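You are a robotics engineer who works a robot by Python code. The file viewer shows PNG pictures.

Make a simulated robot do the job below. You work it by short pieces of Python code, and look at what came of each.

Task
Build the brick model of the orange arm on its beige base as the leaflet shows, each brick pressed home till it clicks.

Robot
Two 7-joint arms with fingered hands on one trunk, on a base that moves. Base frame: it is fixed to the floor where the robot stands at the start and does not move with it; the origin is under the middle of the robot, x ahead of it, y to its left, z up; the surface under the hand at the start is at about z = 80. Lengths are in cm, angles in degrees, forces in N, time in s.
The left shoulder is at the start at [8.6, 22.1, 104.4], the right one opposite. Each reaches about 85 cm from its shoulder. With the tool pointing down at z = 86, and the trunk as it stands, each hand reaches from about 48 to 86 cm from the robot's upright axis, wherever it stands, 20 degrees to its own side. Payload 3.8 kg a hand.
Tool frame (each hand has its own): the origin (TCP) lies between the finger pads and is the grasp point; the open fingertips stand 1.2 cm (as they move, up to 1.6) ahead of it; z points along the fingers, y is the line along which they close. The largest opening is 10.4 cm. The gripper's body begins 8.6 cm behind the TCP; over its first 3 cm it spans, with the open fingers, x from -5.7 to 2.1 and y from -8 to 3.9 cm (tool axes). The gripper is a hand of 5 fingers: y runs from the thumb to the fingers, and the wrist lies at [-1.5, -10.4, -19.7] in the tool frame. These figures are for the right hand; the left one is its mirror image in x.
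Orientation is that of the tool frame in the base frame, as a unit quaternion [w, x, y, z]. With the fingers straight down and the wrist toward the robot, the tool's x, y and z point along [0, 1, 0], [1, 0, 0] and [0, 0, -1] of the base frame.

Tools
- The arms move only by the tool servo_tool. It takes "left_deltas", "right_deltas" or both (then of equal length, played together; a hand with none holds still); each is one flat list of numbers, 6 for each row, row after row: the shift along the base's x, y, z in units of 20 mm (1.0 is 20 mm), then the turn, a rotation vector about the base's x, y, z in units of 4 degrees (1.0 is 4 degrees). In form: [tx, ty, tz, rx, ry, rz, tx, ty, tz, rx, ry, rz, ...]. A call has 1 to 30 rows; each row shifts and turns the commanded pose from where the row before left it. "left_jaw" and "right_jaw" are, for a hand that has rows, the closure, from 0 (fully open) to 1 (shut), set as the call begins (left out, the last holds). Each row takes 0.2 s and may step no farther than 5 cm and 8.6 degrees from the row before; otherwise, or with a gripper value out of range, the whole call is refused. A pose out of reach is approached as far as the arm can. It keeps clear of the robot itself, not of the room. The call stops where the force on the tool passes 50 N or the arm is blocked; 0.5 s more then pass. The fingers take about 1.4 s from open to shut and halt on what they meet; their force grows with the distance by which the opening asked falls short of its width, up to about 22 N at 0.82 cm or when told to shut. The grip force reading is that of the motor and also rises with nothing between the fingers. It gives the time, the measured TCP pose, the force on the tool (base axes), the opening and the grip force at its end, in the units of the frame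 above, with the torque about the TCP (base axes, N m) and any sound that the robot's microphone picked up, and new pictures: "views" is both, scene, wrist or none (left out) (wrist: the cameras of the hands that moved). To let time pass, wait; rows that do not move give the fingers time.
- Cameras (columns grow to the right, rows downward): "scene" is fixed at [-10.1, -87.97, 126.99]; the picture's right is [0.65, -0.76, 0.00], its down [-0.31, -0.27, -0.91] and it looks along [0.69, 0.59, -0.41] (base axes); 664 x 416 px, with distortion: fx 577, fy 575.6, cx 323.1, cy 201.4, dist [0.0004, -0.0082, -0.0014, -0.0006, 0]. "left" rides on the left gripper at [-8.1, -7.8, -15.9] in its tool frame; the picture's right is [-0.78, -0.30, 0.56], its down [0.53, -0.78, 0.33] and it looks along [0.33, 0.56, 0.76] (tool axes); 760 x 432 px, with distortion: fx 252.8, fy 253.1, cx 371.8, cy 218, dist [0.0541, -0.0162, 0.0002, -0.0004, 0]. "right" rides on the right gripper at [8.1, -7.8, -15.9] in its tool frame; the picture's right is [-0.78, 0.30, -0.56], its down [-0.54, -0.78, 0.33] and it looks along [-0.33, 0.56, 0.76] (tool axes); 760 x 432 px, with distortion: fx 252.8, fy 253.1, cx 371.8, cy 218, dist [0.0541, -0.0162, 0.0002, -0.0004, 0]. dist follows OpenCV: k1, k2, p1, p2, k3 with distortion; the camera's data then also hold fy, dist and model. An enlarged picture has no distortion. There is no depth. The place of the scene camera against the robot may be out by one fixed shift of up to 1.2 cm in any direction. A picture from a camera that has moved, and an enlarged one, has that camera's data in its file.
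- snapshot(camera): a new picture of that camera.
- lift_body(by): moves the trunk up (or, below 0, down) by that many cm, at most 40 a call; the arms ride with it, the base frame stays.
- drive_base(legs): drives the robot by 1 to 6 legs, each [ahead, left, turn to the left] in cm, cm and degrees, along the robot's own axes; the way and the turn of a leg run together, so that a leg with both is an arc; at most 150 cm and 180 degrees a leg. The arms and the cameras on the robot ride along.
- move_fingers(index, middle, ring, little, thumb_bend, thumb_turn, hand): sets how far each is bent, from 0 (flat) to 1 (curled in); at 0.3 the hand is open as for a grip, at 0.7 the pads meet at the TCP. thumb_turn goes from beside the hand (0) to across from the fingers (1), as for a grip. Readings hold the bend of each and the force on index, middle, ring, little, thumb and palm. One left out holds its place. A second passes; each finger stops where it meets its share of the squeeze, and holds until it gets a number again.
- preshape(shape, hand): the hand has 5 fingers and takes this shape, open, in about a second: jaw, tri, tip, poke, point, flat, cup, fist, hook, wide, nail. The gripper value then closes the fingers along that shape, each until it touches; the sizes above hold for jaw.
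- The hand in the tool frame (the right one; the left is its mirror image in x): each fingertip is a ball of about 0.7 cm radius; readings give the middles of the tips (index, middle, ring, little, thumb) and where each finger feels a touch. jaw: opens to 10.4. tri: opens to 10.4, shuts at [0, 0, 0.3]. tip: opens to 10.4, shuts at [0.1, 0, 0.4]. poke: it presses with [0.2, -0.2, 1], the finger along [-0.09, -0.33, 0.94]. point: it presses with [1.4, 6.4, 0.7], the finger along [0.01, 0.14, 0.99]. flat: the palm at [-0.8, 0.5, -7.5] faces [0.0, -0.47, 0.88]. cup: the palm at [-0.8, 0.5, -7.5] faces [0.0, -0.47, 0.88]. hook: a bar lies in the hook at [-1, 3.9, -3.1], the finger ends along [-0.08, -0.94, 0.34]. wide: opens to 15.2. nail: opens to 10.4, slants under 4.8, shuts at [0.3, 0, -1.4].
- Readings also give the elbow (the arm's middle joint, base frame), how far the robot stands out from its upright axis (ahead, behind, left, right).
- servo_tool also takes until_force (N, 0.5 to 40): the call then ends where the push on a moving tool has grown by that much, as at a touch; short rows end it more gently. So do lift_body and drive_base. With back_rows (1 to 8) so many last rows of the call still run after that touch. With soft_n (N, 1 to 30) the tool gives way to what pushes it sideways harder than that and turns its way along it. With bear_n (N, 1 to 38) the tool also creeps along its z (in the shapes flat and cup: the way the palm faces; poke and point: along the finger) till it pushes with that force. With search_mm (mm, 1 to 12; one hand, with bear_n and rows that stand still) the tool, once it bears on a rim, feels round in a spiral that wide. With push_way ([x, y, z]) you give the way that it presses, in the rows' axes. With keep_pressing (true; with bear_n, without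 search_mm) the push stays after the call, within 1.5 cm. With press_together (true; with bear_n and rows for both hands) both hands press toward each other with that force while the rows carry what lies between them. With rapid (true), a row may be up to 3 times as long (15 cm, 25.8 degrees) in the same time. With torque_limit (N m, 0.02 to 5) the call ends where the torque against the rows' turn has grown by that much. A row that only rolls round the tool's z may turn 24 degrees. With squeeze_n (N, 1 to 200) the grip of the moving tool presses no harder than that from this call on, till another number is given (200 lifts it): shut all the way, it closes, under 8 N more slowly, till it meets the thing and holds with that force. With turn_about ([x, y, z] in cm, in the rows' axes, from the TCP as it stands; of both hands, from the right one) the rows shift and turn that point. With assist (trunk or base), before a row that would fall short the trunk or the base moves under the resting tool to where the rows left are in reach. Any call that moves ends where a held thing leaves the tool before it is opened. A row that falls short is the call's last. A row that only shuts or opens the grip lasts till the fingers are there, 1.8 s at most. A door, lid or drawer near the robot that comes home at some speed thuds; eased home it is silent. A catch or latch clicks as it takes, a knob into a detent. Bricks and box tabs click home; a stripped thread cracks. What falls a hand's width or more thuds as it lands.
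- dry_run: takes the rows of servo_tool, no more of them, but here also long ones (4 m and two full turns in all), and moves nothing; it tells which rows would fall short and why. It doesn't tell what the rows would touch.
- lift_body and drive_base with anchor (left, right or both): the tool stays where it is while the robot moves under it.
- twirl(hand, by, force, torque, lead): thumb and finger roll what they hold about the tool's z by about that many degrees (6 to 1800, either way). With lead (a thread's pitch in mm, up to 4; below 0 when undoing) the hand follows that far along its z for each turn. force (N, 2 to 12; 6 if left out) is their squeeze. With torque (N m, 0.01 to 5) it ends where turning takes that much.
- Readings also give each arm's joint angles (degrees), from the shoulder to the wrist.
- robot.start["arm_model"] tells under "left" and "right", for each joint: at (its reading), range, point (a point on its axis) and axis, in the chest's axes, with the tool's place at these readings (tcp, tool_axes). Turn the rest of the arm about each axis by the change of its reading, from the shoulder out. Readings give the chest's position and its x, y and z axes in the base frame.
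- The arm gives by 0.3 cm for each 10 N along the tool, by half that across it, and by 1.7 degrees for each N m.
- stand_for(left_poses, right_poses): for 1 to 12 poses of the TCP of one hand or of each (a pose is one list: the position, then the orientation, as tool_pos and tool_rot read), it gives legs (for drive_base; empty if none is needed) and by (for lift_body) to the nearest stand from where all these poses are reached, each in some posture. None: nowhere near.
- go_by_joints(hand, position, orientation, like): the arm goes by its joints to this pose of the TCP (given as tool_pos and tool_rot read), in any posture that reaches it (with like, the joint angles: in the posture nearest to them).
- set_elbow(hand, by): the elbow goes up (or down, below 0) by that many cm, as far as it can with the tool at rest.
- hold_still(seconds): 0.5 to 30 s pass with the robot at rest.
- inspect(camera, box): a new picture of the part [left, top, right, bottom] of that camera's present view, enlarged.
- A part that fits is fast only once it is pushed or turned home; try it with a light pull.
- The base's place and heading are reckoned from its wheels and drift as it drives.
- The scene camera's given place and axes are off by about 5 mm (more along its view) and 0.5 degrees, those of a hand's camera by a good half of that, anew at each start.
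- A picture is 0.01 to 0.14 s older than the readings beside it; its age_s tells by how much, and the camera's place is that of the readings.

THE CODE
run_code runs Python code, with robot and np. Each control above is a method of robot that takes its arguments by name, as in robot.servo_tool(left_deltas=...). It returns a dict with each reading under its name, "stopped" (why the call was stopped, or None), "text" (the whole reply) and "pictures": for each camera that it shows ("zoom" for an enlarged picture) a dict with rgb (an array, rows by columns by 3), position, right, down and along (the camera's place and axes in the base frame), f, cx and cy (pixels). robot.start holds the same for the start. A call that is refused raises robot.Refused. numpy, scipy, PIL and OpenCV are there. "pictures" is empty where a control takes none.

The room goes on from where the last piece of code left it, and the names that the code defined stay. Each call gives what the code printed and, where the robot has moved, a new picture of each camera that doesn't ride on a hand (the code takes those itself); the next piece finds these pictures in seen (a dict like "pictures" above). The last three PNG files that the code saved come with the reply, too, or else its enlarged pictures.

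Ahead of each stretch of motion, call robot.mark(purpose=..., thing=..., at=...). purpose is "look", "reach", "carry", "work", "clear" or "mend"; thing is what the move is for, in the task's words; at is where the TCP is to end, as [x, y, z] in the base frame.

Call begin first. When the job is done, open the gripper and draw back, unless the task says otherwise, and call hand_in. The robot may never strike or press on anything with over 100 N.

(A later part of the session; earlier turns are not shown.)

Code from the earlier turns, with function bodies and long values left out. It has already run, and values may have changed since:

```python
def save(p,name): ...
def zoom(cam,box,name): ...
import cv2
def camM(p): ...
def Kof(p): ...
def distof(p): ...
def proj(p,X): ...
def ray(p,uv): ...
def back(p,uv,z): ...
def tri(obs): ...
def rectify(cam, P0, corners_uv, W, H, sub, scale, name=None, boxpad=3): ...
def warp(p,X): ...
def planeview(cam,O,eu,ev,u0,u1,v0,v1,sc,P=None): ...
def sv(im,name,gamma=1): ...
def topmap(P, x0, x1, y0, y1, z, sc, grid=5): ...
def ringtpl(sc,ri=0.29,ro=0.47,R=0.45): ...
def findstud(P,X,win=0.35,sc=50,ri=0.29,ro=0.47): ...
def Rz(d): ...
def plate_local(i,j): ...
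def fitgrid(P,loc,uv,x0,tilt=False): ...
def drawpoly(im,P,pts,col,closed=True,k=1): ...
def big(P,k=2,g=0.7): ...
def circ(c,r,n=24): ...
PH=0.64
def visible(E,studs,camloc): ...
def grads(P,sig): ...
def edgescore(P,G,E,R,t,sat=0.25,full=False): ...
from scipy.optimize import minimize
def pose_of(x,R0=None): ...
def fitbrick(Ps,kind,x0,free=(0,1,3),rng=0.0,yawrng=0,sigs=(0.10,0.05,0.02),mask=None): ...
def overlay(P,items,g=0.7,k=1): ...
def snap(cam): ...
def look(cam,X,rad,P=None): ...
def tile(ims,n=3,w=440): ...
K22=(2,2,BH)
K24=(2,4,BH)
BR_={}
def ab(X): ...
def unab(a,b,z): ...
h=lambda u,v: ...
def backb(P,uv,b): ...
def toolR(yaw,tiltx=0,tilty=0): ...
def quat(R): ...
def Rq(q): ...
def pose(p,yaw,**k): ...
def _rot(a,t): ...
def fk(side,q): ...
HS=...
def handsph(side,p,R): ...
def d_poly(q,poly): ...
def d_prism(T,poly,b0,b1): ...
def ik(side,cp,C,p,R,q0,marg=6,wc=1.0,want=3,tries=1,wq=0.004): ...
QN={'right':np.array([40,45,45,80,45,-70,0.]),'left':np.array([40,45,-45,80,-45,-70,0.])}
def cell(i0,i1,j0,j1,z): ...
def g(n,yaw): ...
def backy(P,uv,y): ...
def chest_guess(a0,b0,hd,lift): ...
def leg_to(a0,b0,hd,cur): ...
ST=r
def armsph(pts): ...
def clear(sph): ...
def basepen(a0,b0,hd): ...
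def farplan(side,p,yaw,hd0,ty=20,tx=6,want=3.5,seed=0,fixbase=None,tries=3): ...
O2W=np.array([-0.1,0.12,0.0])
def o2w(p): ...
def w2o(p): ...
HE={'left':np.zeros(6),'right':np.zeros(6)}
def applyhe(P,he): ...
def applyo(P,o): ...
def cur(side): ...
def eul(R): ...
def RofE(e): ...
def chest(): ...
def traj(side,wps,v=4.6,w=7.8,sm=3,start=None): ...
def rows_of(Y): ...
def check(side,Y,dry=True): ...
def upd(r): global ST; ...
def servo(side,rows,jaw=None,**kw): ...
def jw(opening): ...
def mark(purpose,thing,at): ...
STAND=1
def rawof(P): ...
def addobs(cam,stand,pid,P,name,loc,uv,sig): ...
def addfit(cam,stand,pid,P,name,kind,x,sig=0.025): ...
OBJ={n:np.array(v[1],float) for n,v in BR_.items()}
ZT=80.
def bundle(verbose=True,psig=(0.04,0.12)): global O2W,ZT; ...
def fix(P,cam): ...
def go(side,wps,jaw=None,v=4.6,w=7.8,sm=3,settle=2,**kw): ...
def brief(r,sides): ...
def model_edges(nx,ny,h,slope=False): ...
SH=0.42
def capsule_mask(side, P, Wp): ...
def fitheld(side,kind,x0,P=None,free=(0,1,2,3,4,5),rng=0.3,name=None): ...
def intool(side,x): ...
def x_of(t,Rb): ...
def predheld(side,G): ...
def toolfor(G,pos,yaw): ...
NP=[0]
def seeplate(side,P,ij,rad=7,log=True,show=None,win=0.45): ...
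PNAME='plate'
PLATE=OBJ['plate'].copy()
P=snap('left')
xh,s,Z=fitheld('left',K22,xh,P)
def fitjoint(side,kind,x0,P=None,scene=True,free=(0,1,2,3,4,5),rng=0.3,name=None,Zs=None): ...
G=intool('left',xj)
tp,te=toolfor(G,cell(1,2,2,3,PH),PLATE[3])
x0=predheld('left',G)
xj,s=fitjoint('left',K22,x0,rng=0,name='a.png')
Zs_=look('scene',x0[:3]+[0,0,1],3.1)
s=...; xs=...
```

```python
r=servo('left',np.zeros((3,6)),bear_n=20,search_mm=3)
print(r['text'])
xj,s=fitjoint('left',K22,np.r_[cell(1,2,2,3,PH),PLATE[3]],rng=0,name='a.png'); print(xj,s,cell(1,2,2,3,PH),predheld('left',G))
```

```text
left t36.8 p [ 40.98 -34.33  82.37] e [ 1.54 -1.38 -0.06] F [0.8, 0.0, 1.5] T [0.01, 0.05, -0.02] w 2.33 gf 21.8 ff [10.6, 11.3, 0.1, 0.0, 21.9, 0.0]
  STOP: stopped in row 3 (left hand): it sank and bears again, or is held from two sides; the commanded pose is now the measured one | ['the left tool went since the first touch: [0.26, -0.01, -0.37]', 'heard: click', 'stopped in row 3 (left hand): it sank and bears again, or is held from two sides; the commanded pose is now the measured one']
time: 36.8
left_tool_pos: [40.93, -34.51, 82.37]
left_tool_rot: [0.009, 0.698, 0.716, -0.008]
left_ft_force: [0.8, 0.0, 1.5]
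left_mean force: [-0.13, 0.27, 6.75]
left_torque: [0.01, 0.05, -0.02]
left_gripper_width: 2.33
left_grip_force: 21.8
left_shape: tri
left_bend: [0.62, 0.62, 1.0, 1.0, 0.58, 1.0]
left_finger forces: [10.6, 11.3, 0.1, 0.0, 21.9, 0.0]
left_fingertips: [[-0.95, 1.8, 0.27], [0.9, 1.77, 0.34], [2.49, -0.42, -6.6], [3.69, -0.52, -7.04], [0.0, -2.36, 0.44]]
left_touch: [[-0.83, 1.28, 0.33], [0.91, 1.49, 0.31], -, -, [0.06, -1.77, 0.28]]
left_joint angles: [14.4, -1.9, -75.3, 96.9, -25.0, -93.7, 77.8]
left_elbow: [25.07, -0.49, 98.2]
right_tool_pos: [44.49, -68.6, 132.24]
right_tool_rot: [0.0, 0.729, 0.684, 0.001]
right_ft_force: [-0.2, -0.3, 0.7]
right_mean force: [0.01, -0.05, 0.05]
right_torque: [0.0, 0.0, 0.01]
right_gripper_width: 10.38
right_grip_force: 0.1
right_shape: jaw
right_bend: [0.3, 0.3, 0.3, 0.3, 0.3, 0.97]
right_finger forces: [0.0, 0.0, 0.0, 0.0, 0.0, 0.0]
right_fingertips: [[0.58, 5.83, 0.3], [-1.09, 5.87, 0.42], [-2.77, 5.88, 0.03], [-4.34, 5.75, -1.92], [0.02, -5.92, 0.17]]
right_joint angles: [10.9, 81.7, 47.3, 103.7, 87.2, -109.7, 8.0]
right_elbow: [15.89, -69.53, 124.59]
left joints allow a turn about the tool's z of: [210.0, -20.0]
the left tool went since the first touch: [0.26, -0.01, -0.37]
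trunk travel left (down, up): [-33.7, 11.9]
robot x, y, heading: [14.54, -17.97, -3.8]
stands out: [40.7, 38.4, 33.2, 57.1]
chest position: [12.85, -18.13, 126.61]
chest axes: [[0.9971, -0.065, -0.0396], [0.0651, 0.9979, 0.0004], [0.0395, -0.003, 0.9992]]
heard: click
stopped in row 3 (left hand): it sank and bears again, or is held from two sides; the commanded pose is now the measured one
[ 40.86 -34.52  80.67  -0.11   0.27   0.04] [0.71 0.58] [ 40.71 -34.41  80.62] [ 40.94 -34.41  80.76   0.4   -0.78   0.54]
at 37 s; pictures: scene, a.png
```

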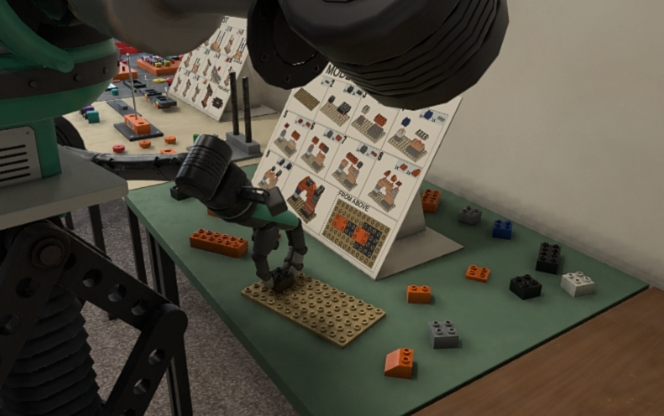

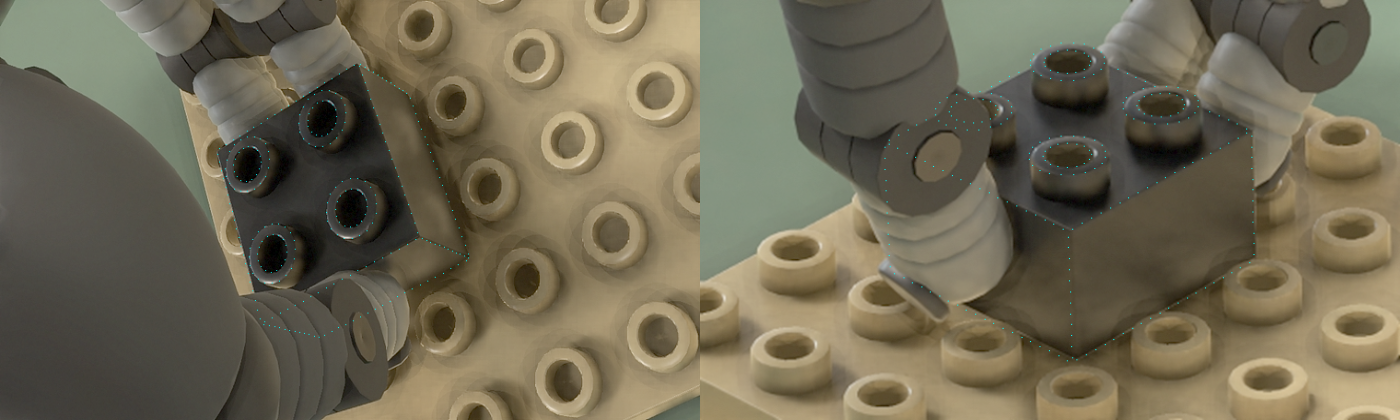

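```python
def updplate(ij=None,rad=10):
    global PLATE,PNAME
    x=seeplate('scene',None,ij or [(i,j) for i in range(12) for j in range(6)],rad=rad,log=False,win=0.6)
    old=PLATE.copy(); PLATE=np.r_[x[:2],ZT,x[3]]; print('plate moved',PLATE-old)
    if np.abs((PLATE-old)*[1,1,1,0.15]).max()>0.025:
        PNAME='plate%d'%NP[0]; OBJ[PNAME]=PLATE.copy(); seeplate('scene',None,ij or [(i,j) for i in range(12) for j in range(6)],rad=rad,log=True)
updplate([(i,j) for i in range(3,12) for j in range(6)])
print(cell(1,2,2,3,PH),xj)
x=BR_['black4L'][1]; print(x)
p,R=cur('left'); gy=x[3]-90
w1=[(p+[0,0,4],eul(R),2.5),(np.r_[x[0]-2,x[1]-5,87.5],gy),(np.r_[x[:2],85],gy,2.5)]
tp=cell(7,10,3,4,PH+1.6)
w2=[(np.r_[x[:2],81.6],gy),(np.r_[x[:2],86],gy),(tp+[2,20,6],-60),(tp+[0,1,4],-90),(tp,-90)]
check('left',traj('left',w1+w2))
w2=[(np.r_[x[:2],81.6],gy-90),(np.r_[x[:2],86],gy-90),(tp+[2,20,6],-30),(tp+[0,1,4],0),(tp,0)]
check('left',traj('left',w1+w2))
```

```text
plate scene 53 [ 40.97 -40.87  79.98   0.3 ] 0.08 [ 40.97 -40.87  79.98   0.29  -0.    -0.02] 0.08
plate moved [ 0.37 -0.06  0.    1.23]
plate scene 54 [ 40.98 -40.86  79.97   0.3 ] 0.12 [ 40.98 -40.86  79.97   0.28  -0.02  -0.04] 0.11
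[ 40.94 -34.47  80.62] [ 40.86 -34.52  80.67  -0.11   0.27   0.04]
[53.86  4.43 79.98 81.03]
rows 28 hand clr 6.9 at row 26 sph 3; arm clr 16.7 at 27; ikerr 0.0; q_end [ 40.  -6. -78.  75.  44. -54. -14.]
every row is in reach
left fingertips at the last pose, as now bent (base frame): [[41.5, -47.6, 81.7], [43.3, -47.6, 81.7], [44.9, -45.3, 88.6], [46.1, -45.3, 89.0], [42.5, -43.5, 81.7]]
rows 41 hand clr 5.5 at row 41 sph 7; arm clr 20.3 at 24; ikerr 0.9; q_end [ 37. -21. -90.  68.  -2. -90.  93.]
left hand would fall short: row 29, 30 (row 29: the arm would meet the robot's body; short by 2.0 cm and 2.0 degrees; no clear posture reaches the last pose from here; it does with the base -7.1 cm ahead and -7.1 to the left; it does with the tool turned by [-15.0, 0.0, 0.0] degrees about the base axes; with assist the robot looks for a place from which the rows are in reach)
left fingertips at the last pose, as now bent (base frame): [[44.2, -46.7, 81.7], [44.3, -44.9, 81.7], [42.0, -43.3, 88.6], [42.0, -42.1, 89.0], [40.2, -45.7, 81.7]]
at 37 s; pictures: scene, 206_zoom.png, 208_zoom.png
```

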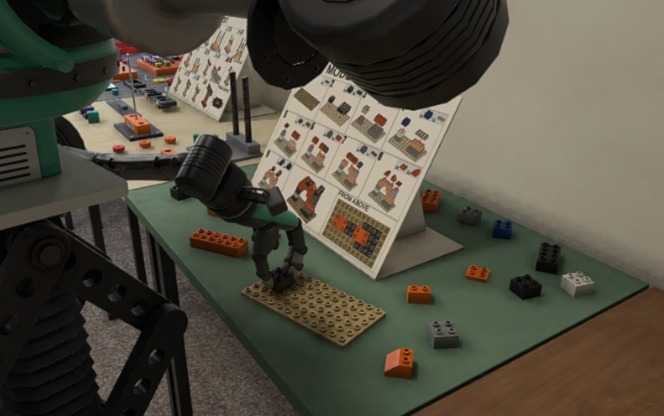

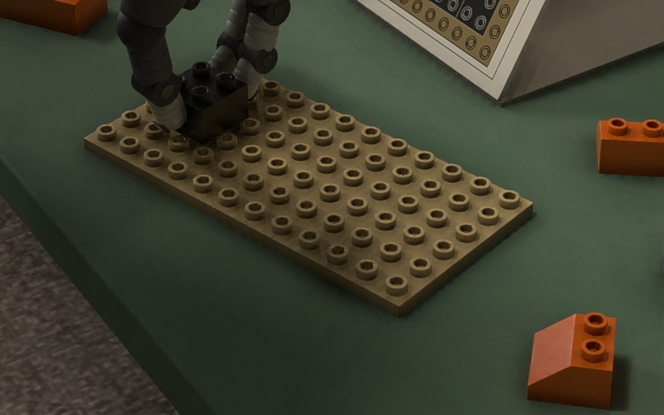

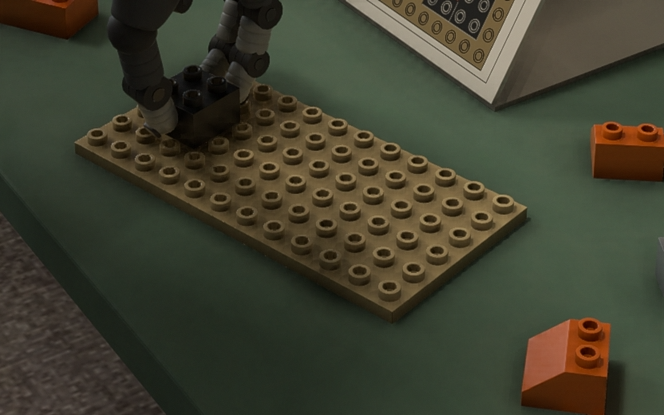

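```python
p,R=cur('left')
mark('clear','black 2x2 brick',p+[0,0,4])
r=servo('left',np.zeros(6),jaw=jw(5.0))
x=BR_['black4L'][1]; gy=x[3]-90
mark('reach','black 2x4 brick',np.r_[x[:2],81.6])
r=go('left',[(p+[0,0,4],eul(R),2.5),(np.r_[x[0]-1.5,x[1]-4,87.5],gy),(np.r_[x[:2],84.5],gy,2.5)],jaw=jw(8.4))
print(r['left_fingertips'])
def seebrick(side,n,log=True,name='a.png',scene=False,rng=0.45):
    kind,x0=BR_[n]; P=snap(side); Z=look(side,x0[:3]+[0,0,1],1.8+kind[1]*0.75,P); R,t=pose_of(x0)
    x,s=fitbrick(Z,kind,x0,rng=rng,mask=lambda E:capsule_mask(side,Z,E[:,:3]@R.T+t)); print(n,side,x,x-x0,round(s,2))
    if name: sv(overlay(Z,[(kind,x)]),name)
    if log and s>0.6 and np.abs(x-x0)[:2].max()<0.7: NP[0]+=1; addfit(side,STAND,'p%d'%NP[0],Z,n,kind,x)
    return x
xb=seebrick('left','black4L')
updplate()
def checkplaced(kind,pos,yaw,name='b.png',cam='scene',top=False):
    Z=look(cam,pos+[0,0,1],2+kind[1]*0.75); x0=np.r_[pos,yaw]
    x,s=fitbrick(Z,kind,x0,free=(2,),sigs=(0.04,0.02),mask=(lambda E:E[:,2]>kind[2]-0.01)); print('placed dz %.2f score %.2f'%(x[2]-pos[2],s))
    if name: sv(overlay(Z,[(kind,x0)],g=0.55),name)
checkplaced(K22,cell(1,2,2,3,PH),PLATE[3])
```

```text
left t38.5 p [ 40.89 -34.25  82.21] e [ 1.38 -1.46 -0.15] F [-0.7, -0.6, 0.3] T [-0.01, -0.02, -0.01] w 5.01 gf 0.0 ff [0.2, 0.5, 0.1, 0.0, 0.1, 0.0]
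left t41.9 p [54.04  4.33 84.53] e [-8.84  0.09 -0.07] F [0.1, 0.9, 0.5] T [0.04, 0.0, 0.01] w 8.48 gf 0.1 ff [0.1, 0.0, 0.1, 0.0, 0.1, 0.0]
[[-0.94, 4.9, 0.45], [0.91, 4.86, 0.43], [2.51, -0.68, -5.52], [3.56, -0.84, -6.18], [0.02, -5.03, 0.31]]
black4L left [53.84  4.58 79.98 81.37] [-0.02  0.16  0.    0.34] 0.75
plate scene 65 [ 41.01 -40.85  79.99   0.15] 0.12 [ 41.01 -40.85  79.99   0.15   0.    -0.  ] 0.12
plate moved [ 0.04  0.02  0.   -0.14]
plate scene 65 [ 41.01 -40.85  79.99   0.15] 0.12 [ 41.01 -40.85  79.99   0.15   0.01   0.01] 0.11
placed dz -0.01 score 0.75
at 42 s; pictures: scene, a.png, b.png
```

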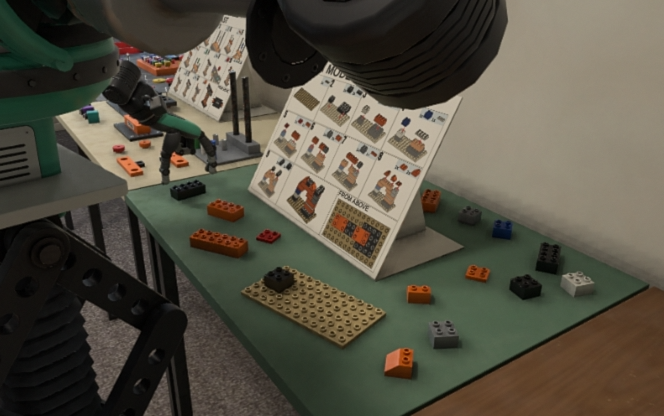

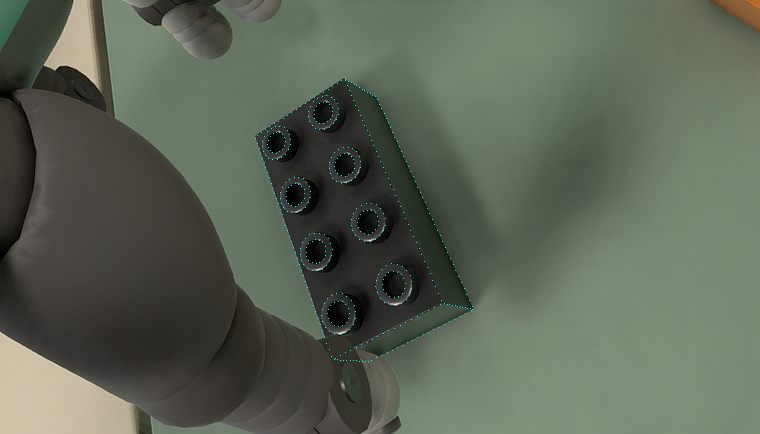

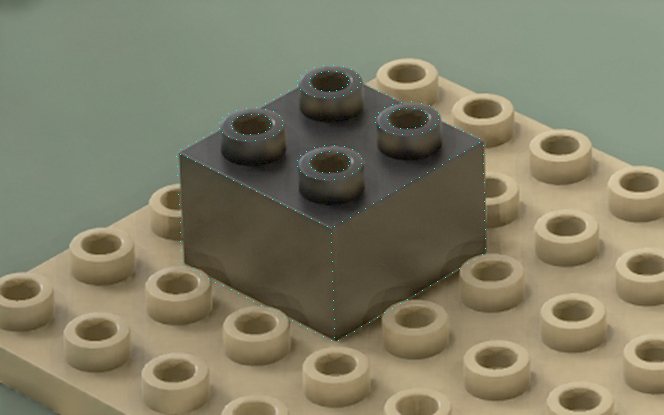

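```python
def grip(side,n,xb,gy,h=1.7,off=(0,0),e=None,v=2.0,**kw):
    global G
    e=np.array([gy,0,0.]) if e is None else np.array(e,float); R=RofE(e)
    tgt=np.r_[xb[:2],ZT+h]+R[:,0]*off[0]+R[:,1]*off[1]
    r=go(side,[(tgt,e)],v=v,sm=2,settle=1,until_force=8)
    if r['stopped']: return r
    r=servo(side,np.zeros(6),jaw=1,**kw); print(r[side+'_fingertips'],r.get(side+'_touch'))
    G=intool(side,xb); print('G',G[0]); return r
r=grip('left','black4L',xb,xb[3]-90)
xh,s=fitjoint('left',K24,xb,scene=False,free=(0,1,3),name='a.png'); print(xh,s)
G=intool('left',xh)
tp,te=toolfor(G,cell(7,10,3,4,PH+SH+0.7),PLATE[3]); print(tp,te)
p,R=cur('left')
wps=[(p+[0,0,4.5],eul(R),3),(tp+[2,18,4.5],te+[25,0,0]),(tp+[0,1,2.0],te,3.5),(tp,te,1.5)]
if r['left_gripper_width']>5 and abs(te[0]+90)<10:
    mark('carry','black 2x4 brick',tp-[0,0,1.1])
    r=go('left',wps,settle=3)
    P=snap('left'); xp=seeplate('left',P,[(i,j) for i in range(3,12) for j in range(3)],show='b.png')
    xj,s=fitjoint('left',K24,predheld('left',G),P,name='a.png'); print(predheld('left',G),xj,s,cell(7,10,3,4,PH),PLATE)
```

```text
left t43.4 p [53.69  4.6  81.74] e [-8.84  0.25 -0.06] F [-0.2, 0.3, 0.6] T [-0.02, 0.01, -0.02] w 8.48 gf 0.0 ff [0.0, 0.0, 0.0, 0.1, 0.1, 0.1]
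left t44.9 p [53.69  4.6  81.78] e [-8.84  0.25 -0.06] F [-0.1, -0.4, -0.5] T [0.04, -0.02, 0.0] w 5.95 gf 21.9 ff [5.7, 5.1, 0.0, 0.0, 10.9, 0.1]
[[-0.82, 3.52, 0.44], [0.85, 3.49, 0.32], [2.54, -0.71, -5.64], [3.61, -0.77, -6.24], [-0.01, -3.85, 0.29]] [[-0.87, 2.95, 0.42], [0.93, 3.0, 0.35], None, None, [-0.03, -3.47, 0.4]]
G [-0.    0.15  1.8 ]
[53.7   4.62 79.98 80.92  0.    0.  ] [0.74]
[ 42.61 -45.64  83.54] [-89.6    0.25  -0.06]
left t49.5 p [ 42.5  -45.6   83.07] e [-89.46  -0.23   0.12] F [0.9, 0.1, -0.4] T [0.01, 0.02, 0.05] w 5.54 gf 22.1 ff [11.6, 9.6, 0.0, 0.1, 21.2, 0.0]
plate left 27 [ 40.79 -40.79  80.07   0.13] 0.12 [ 40.79 -40.8   80.04   0.08  -0.26   0.24] 0.07
[ 42.5  -45.61  81.27   0.3    0.17   0.48] [ 42.41 -45.41  81.53   0.25  -0.32   1.64] [0.68 0.4 ] [ 42.62 -45.65  80.62] [ 41.01 -40.85  79.98   0.15]
at 50 s; pictures: scene, b.png, a.png
```

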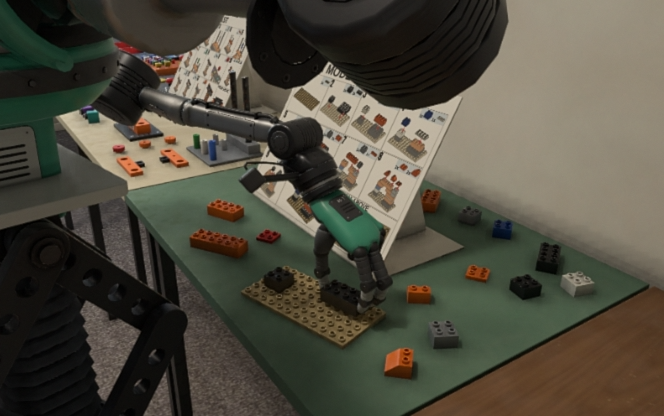

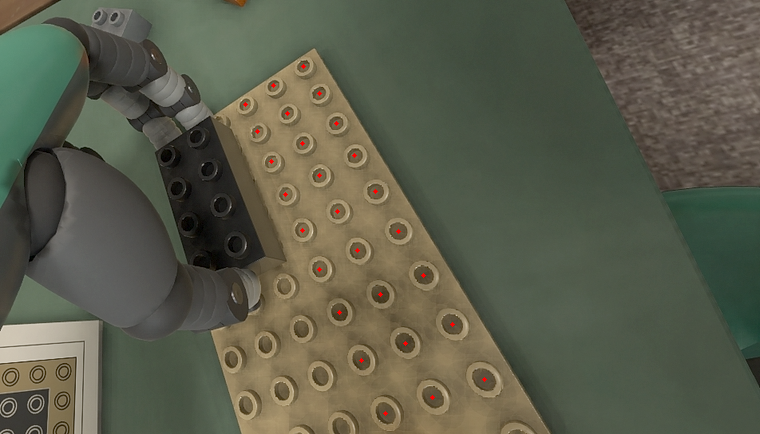

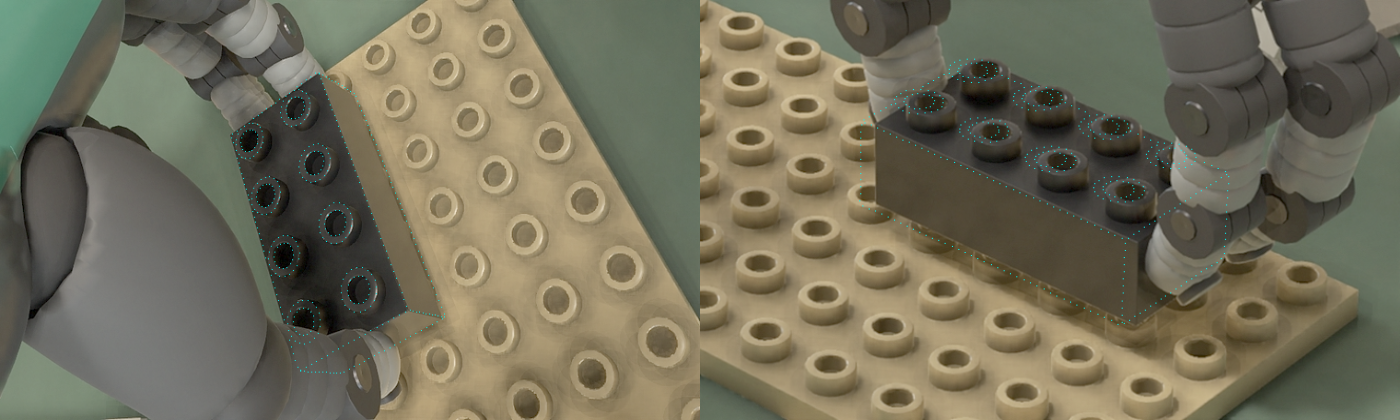

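```python
LOCK={}
def fix(P,cam):
    raw=rawof(P); rgb=P.get('rgb'); P=applyhe(raw,HE[cam])
    if cam!='scene': P=applyo(P,O2W)
    if cam in LOCK:
        R,t=LOCK[cam]; P['position']=R@P['position']+t
        for k in('right','down','along'): P[k]=R@P[k]
    P['raw']=raw; P['rgb']=rgb; P['cam']=cam
    return P
def upd(r):
    global ST
    ST={**ST,**{k:v for k,v in r.items() if k!='pictures'}}; LOCK.clear(); return r
def lock(side,x6):
    Rf,tf=pose_of(x6); Rp,tp_=pose_of(PLATE); R=Rp@Rf.T; LOCK[side]=(R,tp_-R@tf)
bundle(); PLATE[:]=OBJ[PNAME]
ij=[(i,j) for i in range(3,12) for j in range(3)]
LOCK.clear(); xp=seeplate('left',None,ij,log=False); lock('left',xp)
xs=seeplate('scene',None,[(i,j) for i in range(12) for j in range(3)],rad=10,log=False); lock('scene',xs)
xj,s=fitjoint('left',K24,predheld('left',G),name='a.png'); print(predheld('left',G),xj,s,cell(7,10,3,4,PH),PLATE)
```

```text
left [-0.05  0.22 -0.02  0.03 -0.04  0.08] sd [0.08 0.07 0.1  0.09 0.09 0.08]
right [ 0.16  0.12 -0.03 -0.14  0.01 -0.17] sd [0.11 0.1  0.12 0.09 0.09 0.09]
scene [-0.77 -0.37  0.56  0.04 -0.07 -0.09] sd [0.18 0.12 0.1  0.02 0.1  0.04]
ZT 79.99 sd 0.12 O2W [0.05 0.14 0.09] rms 0.26 max 0.90 [] plate [ 40.49 -40.7   79.99  -0.97]
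plate left 27 [ 40.88 -40.74  80.07   0.08] 0.1 [ 40.89 -40.75  80.04   0.04  -0.21   0.17] 0.07
plate scene 34 [ 40.89 -40.74  80.     0.08] 0.14 [ 40.84 -40.8   80.05   0.01  -0.08   0.01] 0.14
[ 42.5  -45.65  81.27   0.3    0.17   0.48] [ 42.65 -45.38  81.41  -0.04  -0.27  -0.73] [0.71 0.64] [ 42.52 -45.52  80.63] [ 40.91 -40.72  79.99   0.1 ]
at 50 s; pictures: a.png
```

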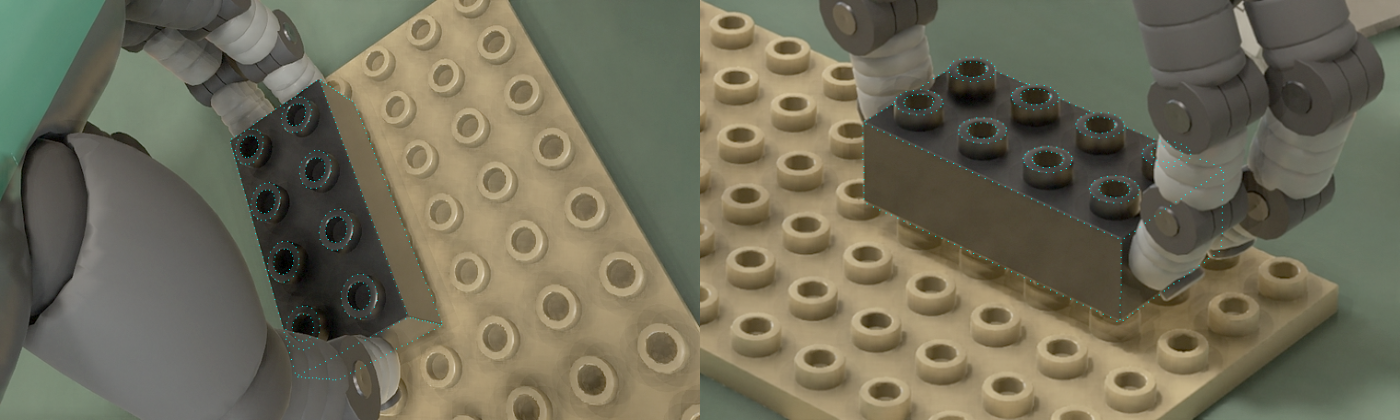

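```python
def press(side,xj,pos,yaw,F=20,over=1.0,tilt=True,thing='brick'):
    global G
    x=np.array(xj,float)
    if not tilt: x[4:]=0
    G=intool(side,x); tp,te=toolfor(G,pos,yaw); p,R=cur(side); print('corr',tp-p,te-eul(R))
    mark('work',thing,tp)
    hz=max(min(SH+0.3,p[2]-tp[2]-0.05),SH+0.1)
    Y1=traj(side,[(tp+[0,0,hz],te,0.5)],sm=1,w=1.5); r1=rows_of(Y1)
    n=int(np.ceil((hz+over)/0.2)); r2=np.tile([0,0,-(hz+over)/n/2,0,0,0],(n,1))
    r=servo(side,np.vstack([r1,np.zeros(6),r2]),until_force=F)
    print('pred',predheld(side,G),'target',pos); return r
r=press('left',xj,cell(7,10,3,4,PH),PLATE[3],thing='black 2x4 brick')
```

```text
corr [-0.1  -0.15 -0.78] [ 0.14 -0.73  0.28]
left t52.6 p [ 42.36 -46.04  82.54] e [-89.68  -0.46   0.12] F [0.6, -0.8, 3.7] T [0.03, -0.01, -0.02] w 5.42 gf 21.8 ff [10.5, 10.5, 0.0, 0.0, 20.7, 0.0]
  STOP: stopped in row 11 (left hand): the force on the tool changed by as much as was asked; the commanded pose now lies on the row's line, as far along as the tool got | ["stopped in row 11 (left hand): the force on the tool changed by as much as was asked; the commanded pose now lies on the row's line, as far along as the tool got"]
pred [ 42.5  -45.77  80.88  -0.27  -0.28  -0.5 ] target [ 42.52 -45.52  80.63]
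at 53 s; pictures: scene
```

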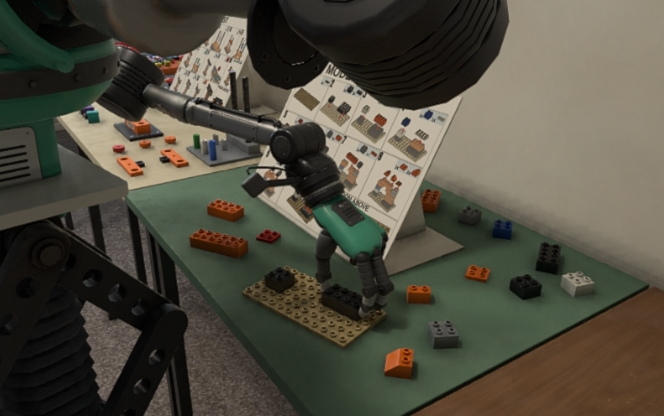

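```python
def measure(side,kind,x0,ijh,ijs=None,scene=True,name='a.png',log=False,rad=7,free=(0,1,2,3,4,5),show=None):
    global PLATE
    LOCK.clear()
    if scene:
        xs=seeplate('scene',None,ijs or [(i,j) for i in range(12) for j in range(6)],rad=10,log=False,win=0.6); 
        new=np.r_[xs[:2],ZT,xs[3]]; new=np.r_[back(snap('scene'),proj(snap('scene'),xs[:3]),ZT)[0],xs[3]]; print('plate d',new-PLATE); PLATE=new; lock('scene',xs)
    xp=seeplate(side,None,ijh,log=log,rad=rad,show=show); lock(side,xp)
    xj,s=fitjoint(side,kind,x0,scene=scene,name=name,free=free); print('held',xj,s); return xj
xj=measure('left',K24,predheld('left',G),ij,[(i,j) for i in range(12) for j in range(3)]); print(cell(7,10,3,4,PH),PLATE[3]); print(ST['left_fingertips'],ST['left_touch'])
Z=look('scene',xj[:3]+[0,-1,0.5],3.2); sv(big(Z,2,0.55),'b.png')
```

```text
plate scene 34 [ 40.92 -40.87  79.99   0.01] 0.15 [ 40.9  -40.89  80.01  -0.02  -0.03   0.01] 0.15
plate d [ 0.01 -0.14 -0.   -0.12]
plate left 27 [ 41.   -40.95  80.04  -0.05] 0.11 [ 41.   -40.96  80.01  -0.09  -0.22   0.18] 0.08
held [ 42.54 -45.67  80.88  -0.05  -0.14  -0.27] [0.73 0.63]
[ 42.52 -45.67  80.63] -0.019614994711888423
[[-0.78, 3.32, 0.46], [0.84, 3.24, 0.36], [2.44, -0.41, -6.55], [3.65, -0.55, -6.94], [0.05, -3.88, 0.37]] [[-0.86, 2.86, 0.41], [0.72, 2.85, 0.44], None, None, [0.0, -3.49, 0.33]]
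at 53 s; pictures: a.png, b.png
```

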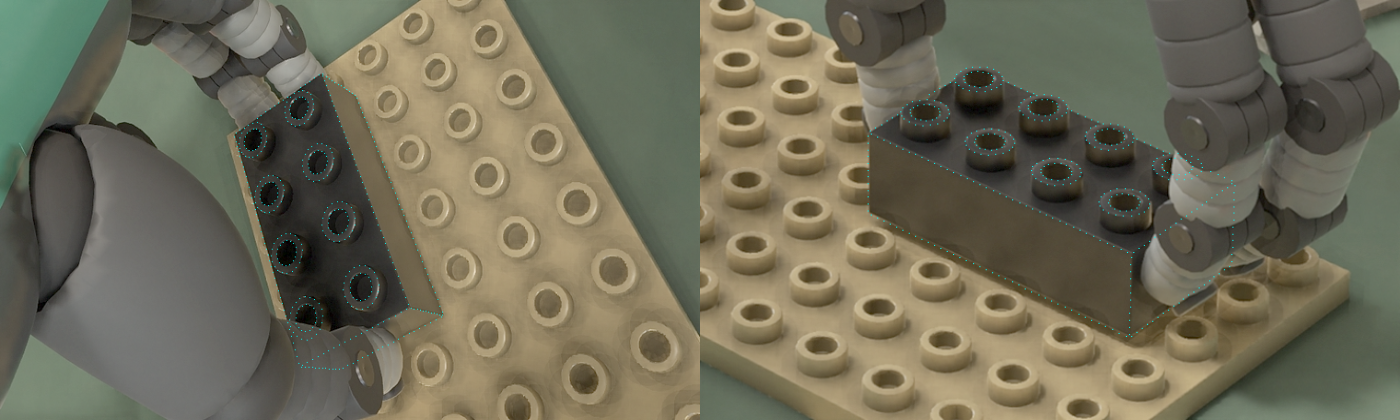

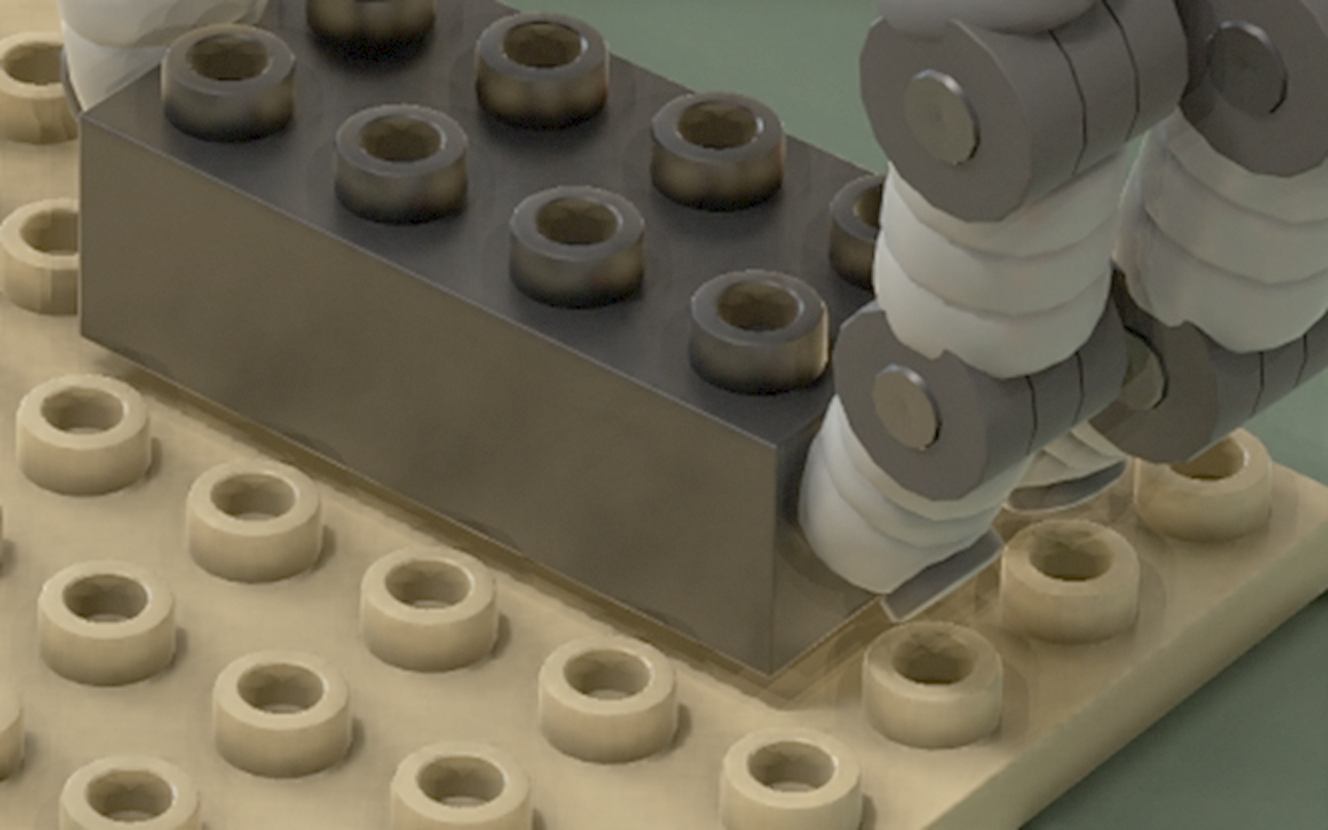

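```python
r=servo('left',np.zeros((6,6)),bear_n=34); print(r.get('left_mean force'),r['left_fingertips'],r['left_touch'])
xj=measure('left',K24,predheld('left',G),ij,[(i,j) for i in range(12) for j in range(3)]); print(cell(7,10,3,4,PH),PLATE[3],predheld('left',G))
```

```text
left t54.4 p [ 42.44 -46.11  82.17] e [-89.45  -0.57  -0.11] F [1.6, 3.9, 35.4] T [0.3, 0.08, 0.08] w 5.46 gf 21.9 ff [16.3, 9.3, 0.0, 0.0, 30.7, 0.0]
  STOP: None | ['heard: click']
[1.53, 2.71, 25.29] [[-0.74, 3.18, 0.33], [0.88, 3.25, 0.39], [2.44, -0.41, -6.55], [3.65, -0.55, -6.94], [0.08, -4.02, 0.27]] [[-0.91, 3.0, 0.67], [0.97, 2.82, 0.31], None, None, [0.11, -3.76, 0.54]]
plate scene 34 [ 40.92 -40.87  79.99  -0.01] 0.16 [ 40.89 -40.9   80.01  -0.03  -0.03   0.04] 0.16
plate d [-0.01 -0.01  0.   -0.01]
plate left 27 [ 40.89 -40.85  79.82  -0.02] 0.09 [ 40.89 -40.85  79.8   -0.04  -0.09   0.17] 0.08
held [ 42.54 -45.68  80.6   -0.16  -0.11  -0.47] [0.74 0.66]
[ 42.52 -45.68  80.63] -0.033774766538923987 [ 42.58 -45.85  80.51  -0.03  -0.51  -0.39]
at 54 s; pictures: scene, a.png
```

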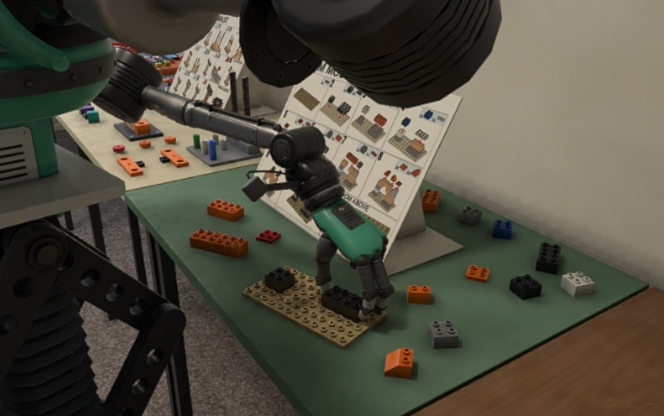

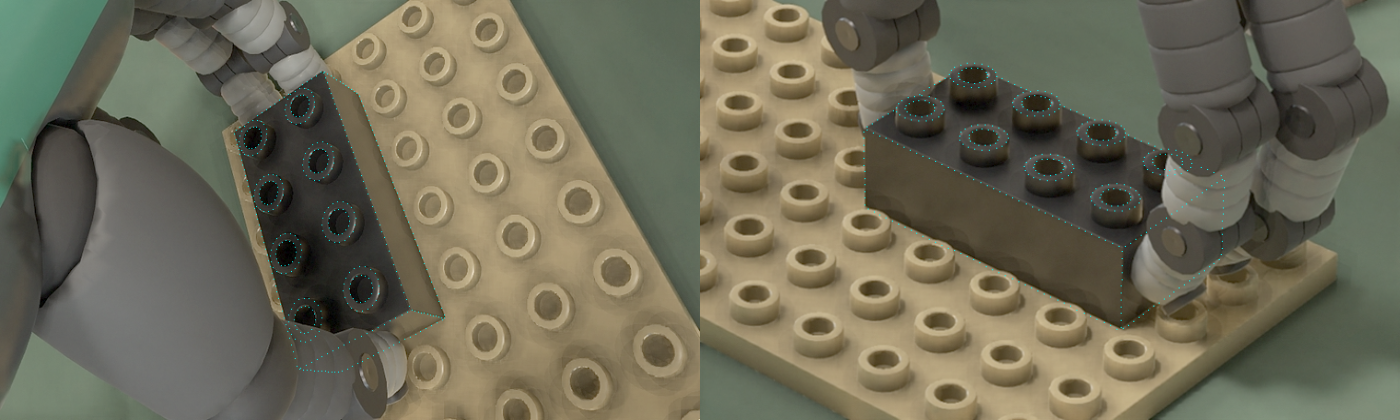

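```python
r=upd(robot.hold_still(seconds=0.5)); brief(r,['left']); print(r.get('left_mean force'))
```

```text
left t54.9 p [ 42.44 -46.11  82.17] e [-89.45  -0.57  -0.11] F [2.1, 4.5, 34.4] T [0.3, 0.05, 0.05] w 5.46 gf 21.9 ff [16.6, 9.3, 0.0, 0.0, 30.3, 0.0]
[1.24, 3.97, 34.58]
at 55 s; pictures: scene
```

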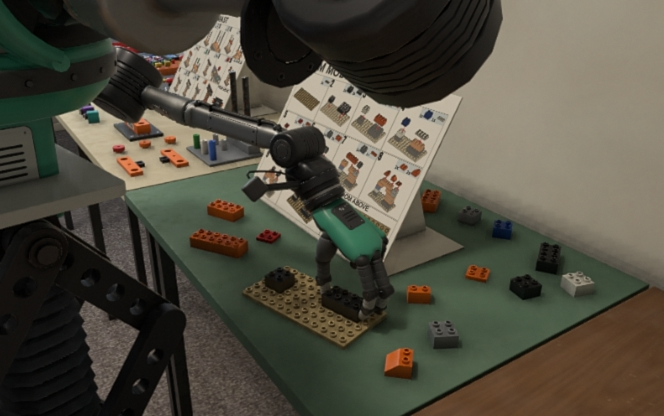

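```python
def release(side,opening,thing):
    p,R=cur(side); mark('clear',thing,p+[0,0,4])
    Fz=ST[side+'_ft_force'][2]
    if Fz>7: servo(side,[[0,0,Fz*0.03/2/2,0,0,0]]*2)
    return servo(side,np.zeros(6),jaw=jw(opening))
r=release('left',8.2,'black 2x4 brick')
p,R=cur('left'); x=BR_['or4A'][1]=OBJ['or4A'].copy(); gy=x[3]-90
wps=[(p+[0,0,5],eul(R),2.5),(np.r_[x[0]-3,x[1]-8,88],gy),(np.r_[x[:2],85],gy,2.5)]
check('left',traj('left',wps+[(np.r_[x[:2],81.6],gy)]))
mark('reach','orange 2x4 brick',np.r_[x[:2],81.7])
r=go('left',wps,jaw=jw(8.4))
xb=seebrick('left','or4A'); updplate(); checkplaced(K24,cell(7,10,3,4,PH),PLATE[3])
x=BR_['black4R'][1]=OBJ['black4R'].copy(); gy=x[3]+90
wps=[(np.r_[x[0]-8,x[1]-2,104],gy),(np.r_[x[0]-1,x[1],92],gy),(np.r_[x[:2],85],gy,2.5)]
tp=cell(7,10,1,2,PH+1.7)
check('right',traj('right',wps+[(np.r_[x[:2],81.6],gy)]))
check('right',traj('right',wps+[(np.r_[x[:2],81.6],gy),(np.r_[x[:2],86],gy),(tp+[14,-12,5],55),(tp+[0,-1,4],90),(tp,90)]))
```

```text
left t55.6 p [ 42.47 -46.05  82.2 ] e [-89.56  -0.69   0.  ] F [2.3, 1.4, 15.2] T [0.0, -0.02, 0.04] w 5.43 gf 21.9 ff [12.6, 10.2, 0.1, 0.0, 21.4, 0.0]
left t58.0 p [ 42.44 -46.14  82.34] e [-89.56  -0.57  -0.11] F [0.5, 1.0, -0.1] T [0.03, 0.01, -0.01] w 8.13 gf 0.1 ff [0.0, 0.1, 0.1, 0.0, 0.1, 0.0]
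rows 15 hand clr 4.0 at row 15 sph 3; arm clr 17.0 at 0; ikerr 0.0; q_end [ 43.  55. -74. 105.  80. -41. -40.]
every row is in reach
left fingertips at the last pose, as now bent (base frame): [[52.3, -13.4, 80.2], [53.9, -13.3, 80.2], [54.7, -7.5, 86.5], [55.9, -7.2, 86.9], [51.6, -3.7, 80.4]]
left t61.5 p [52.22 -8.43 84.02] e [-81.07  -0.17   0.82] F [1.1, 0.1, -0.2] T [0.0, 0.01, 0.04] w 8.34 gf 0.0 ff [0.0, 0.0, 0.0, 0.0, 0.1, 0.0]
or4A left [52.28 -8.7  79.99  9.33] [-0.13  0.03  0.    0.34] 0.76
plate scene 52 [ 40.91 -40.95  79.99   0.07] 0.17 [ 40.92 -40.94  79.98   0.09   0.02  -0.01] 0.17
plate moved [ 0.   -0.07  0.    0.12]
plate scene 52 [ 40.91 -40.95  79.99   0.07] 0.17 [ 40.93 -40.94  79.98   0.09   0.03  -0.01] 0.17
placed dz -0.03 score 0.74
rows 17 hand clr 2.1 at row 17 sph 6; arm clr 12.7 at 16; ikerr 11.1; q_end [-64. 142.  11.  81. 162.  -1. -38.]
every row is in reach
right fingertips at the last pose, as now bent (base frame): [[79.8, -59.7, 81.4], [80.3, -61.4, 81.3], [80.8, -63.0, 81.7], [81.0, -64.5, 83.6], [68.7, -63.6, 81.5]]
rows 28 hand clr 2.2 at row 15 sph 6; arm clr 13.2 at 14; ikerr 8.5; q_end [ -64.  111.   14.  114.  141.  -27. -106.]
every row is in reach
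right fingertips at the last pose, as now bent (base frame): [[38.7, -40.1, 82.1], [40.4, -40.1, 82.0], [42.1, -40.1, 82.4], [43.6, -40.2, 84.3], [39.3, -51.8, 82.2]]
at 62 s; pictures: scene, a.png, b.png
```

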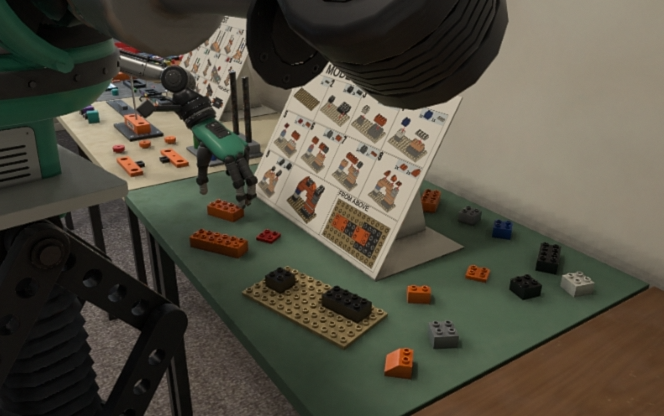

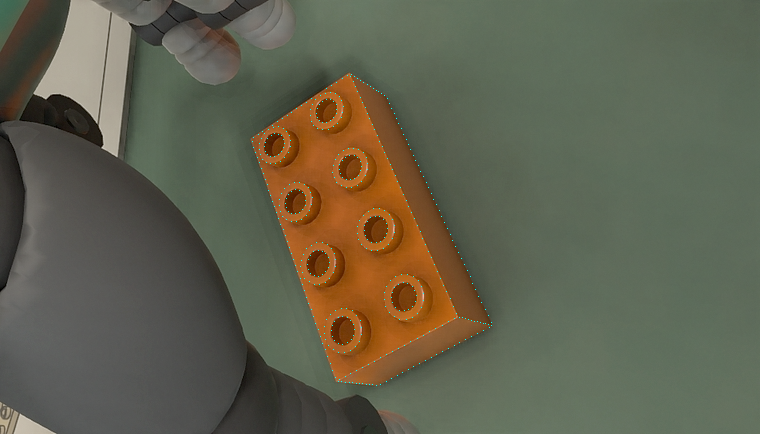

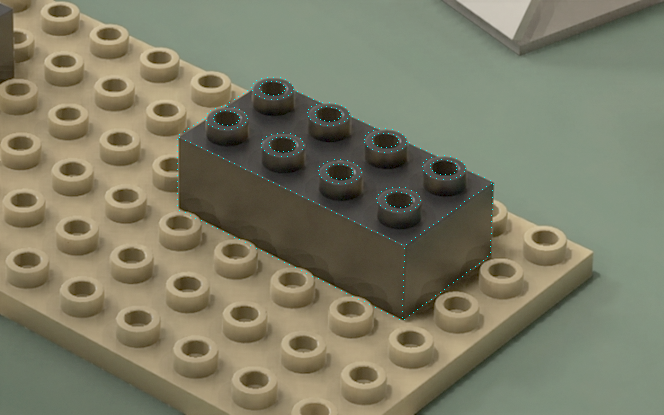

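```python
for s in('left','right'):
    d=robot.dry_run(**{s+'_deltas':[0]*6}); print({k:v for k,v in d.items() if k not in('text','pictures')})
    print((np.array(ST[s+'_fingertips'])@Rq(ST[s+'_tool_rot']).T+ST[s+'_tool_pos']))
print(ST['trunk travel left (down, up)'],ST['chest position'])
```

```text
{'stopped': None, 'every row is in reach': '', 'left fingertips at the last pose, as now bent (base frame)': [[52.3, -13.5, 83.6], [53.9, -13.3, 83.6], [54.7, -7.5, 89.5], [55.8, -7.3, 90.2], [51.5, -3.6, 83.8]]}
[[ 52.17 -13.56  83.57]
 [ 53.74 -13.31  83.55]
 [ 54.58  -7.55  89.48]
 [ 55.73  -7.38  90.19]
 [ 51.43  -3.65  83.83]]
{'stopped': None, 'every row is in reach': '', 'right fingertips at the last pose, as now bent (base frame)': [[50.3, -68.4, 132.1], [50.3, -70.1, 132.0], [50.2, -71.8, 132.4], [49.9, -73.2, 134.3], [38.6, -68.2, 132.2]]}
[[ 50.32 -68.3  132.06]
 [ 50.25 -69.97 131.93]
 [ 50.15 -71.65 132.32]
 [ 49.91 -73.21 134.27]
 [ 38.55 -68.11 132.14]]
[-33.6, 12.0] [12.87, -18.06, 126.68]
at 62 s; pictures: scene
```

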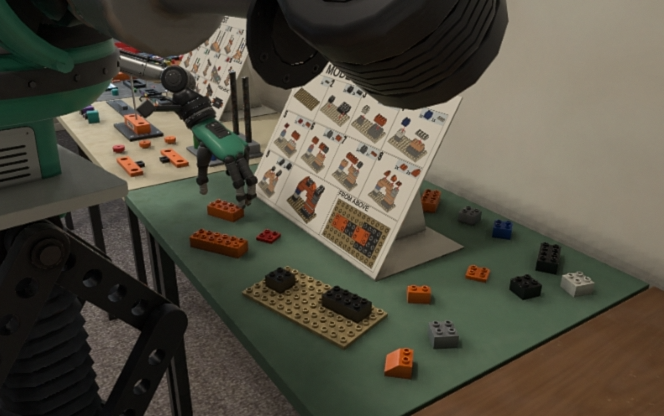

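```python
def cmdpose(side):
    d=robot.dry_run(**{side+'_deltas':[0]*6}); t=np.array(d[side+' fingertips at the last pose, as now bent (base frame)'])
    m=np.array(ST[side+'_fingertips'])@Rq(ST[side+'_tool_rot']).T+ST[side+'_tool_pos']; off=(t-m)[[0,1,4]].mean(0)
    p,R=cur(side); return p+Rz(O2W[2])@off,R
def go(side,wps,jaw=None,v=4.6,w=7.8,sm=3,settle=2,rel=False,**kw):
    s=cur(side) if rel else cmdpose(side)
    if np.linalg.norm(s[0]-cur(side)[0])>0.25: print('cmd-meas',s[0]-cur(side)[0])
    r=rows_of(traj(side,wps,v,w,sm,start=s))
    if settle: r=np.vstack([r,np.zeros((settle,6))])
    return servo(side,r,jaw,**kw)
def sethand(op):
    global HS
    t=op/2+0.7; m=0.65*t+2.6
    HS=np.array([[0.92,t,.4,.75],[-.95,t,.4,.75],[0,-t,.3,.85],[0.9,m,-3,1.0],[-1,m,-3,1.0],[0.9,(m+t)/2+.3,-1.2,.85],[-1,(m+t)/2+.3,-1.2,.85],[0,-t-0.8,-2,1.1],[-2.7,3,-4.5,1.2],[-4.4,2.8,-5.5,1.3],[-2.7,0.5,-2.5,1],[-4.2,0.3,-3.5,1],[0.6,3,-7.5,1.5],[-4.2,2.6,-8,1.6],[0,-4.8,-5,1.6],[0,-5.5,-9,2.3],[-1.8,-1.5,-10.5,3.8],[-1.7,-5,-13.5,4.2],[-1.5,-7.8,-16.3,4.5],[-1.5,-10.4,-19.7,3.8],[8.6,-8.6,-17,3],[4,-7.8,-16,2]])
def check(side,Y,dry=True,op=5.6,qn=None):
    sethand(op); qn=QN[side] if qn is None else qn
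    c=[clear(handsph(side,y[:3],RofE(y[3:]))) for y in Y]; k=int(np.argmin([a.min() for a in c]))
    cp,C=chest(); q=np.array(ST[side+'_joint angles'],float); ca=[];es=[]
    for y in Y[1:]:
        q,e,cl,pts=ik(side,cp,C,y[:3],RofE(y[3:]),0.8*q+0.2*qn,marg=2,wc=0,wq=0.01); ca.append(cl); es.append(e)
    print('rows',len(Y)-1,'hand clr %.1f at row %d sph %d; arm clr %.1f at %d; ikerr %.1f; q_end'%(c[k].min(),k,c[k].argmin(),min(ca),np.argmin(ca),max(es)),np.round(q),'elbow',np.round(ab(pts[3])))
    if dry:
        r=rows_of(Y)
        if len(r)>30:
            idx=np.round(np.linspace(0,len(Y)-1,31)).astype(int); r=rows_of(Y[idx])
        print(robot.dry_run(**{side+'_deltas':r.ravel().tolist()})['text'].split('\n')[0])
x=BR_['black4R'][1]; gy=x[3]+90
wps=[(np.r_[x[0]-8,x[1]-2,104],gy),(np.r_[x[0]-1,x[1],92],gy),(np.r_[x[:2],85],gy,2.5)]
check('right',traj('right',wps+[(np.r_[x[:2],81.6],gy)]),op=8.4)
mark('reach','black 2x4 brick',np.r_[x[:2],81.7])
r=upd(robot.preshape(shape='tri',hand='right'))
r=go('right',wps,jaw=jw(8.4)); print(r['right_fingertips'],r['right_joint angles'],ab(np.array(r['right_elbow'])))
xb=seebrick('right','black4R'); sv(snap('right')['rgb'],'b.png',0.7)
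```

```text
rows 17 hand clr 3.5 at row 17 sph 4; arm clr 13.4 at 16; ikerr 0.0; q_end [ 48.  21.   7.  32.  39. -55. -53.] elbow [ 49. -41. 109.]
every row is in reach
right t66.6 p [ 74.45 -61.64  85.01] e [16.19  0.02  0.16] F [0.1, 0.1, -0.6] T [-0.05, 0.02, 0.04] w 8.48 gf 0.0 ff [0.0, 0.1, 0.0, 0.1, 0.1, 0.1]
[[0.84, 4.93, 0.41], [-0.91, 4.93, 0.38], [-2.52, -0.73, -5.48], [-3.56, -0.76, -6.24], [0.0, -4.97, 0.27]] [47.8, 34.0, -26.9, 42.3, 64.4, -52.0, -38.0] [ 47.79 -46.05 111.05]
black4R right [ 74.44 -61.63  79.99 -73.58] [-0.02  0.04  0.    0.04] 0.69
at 67 s; pictures: scene, a.png, b.png
```

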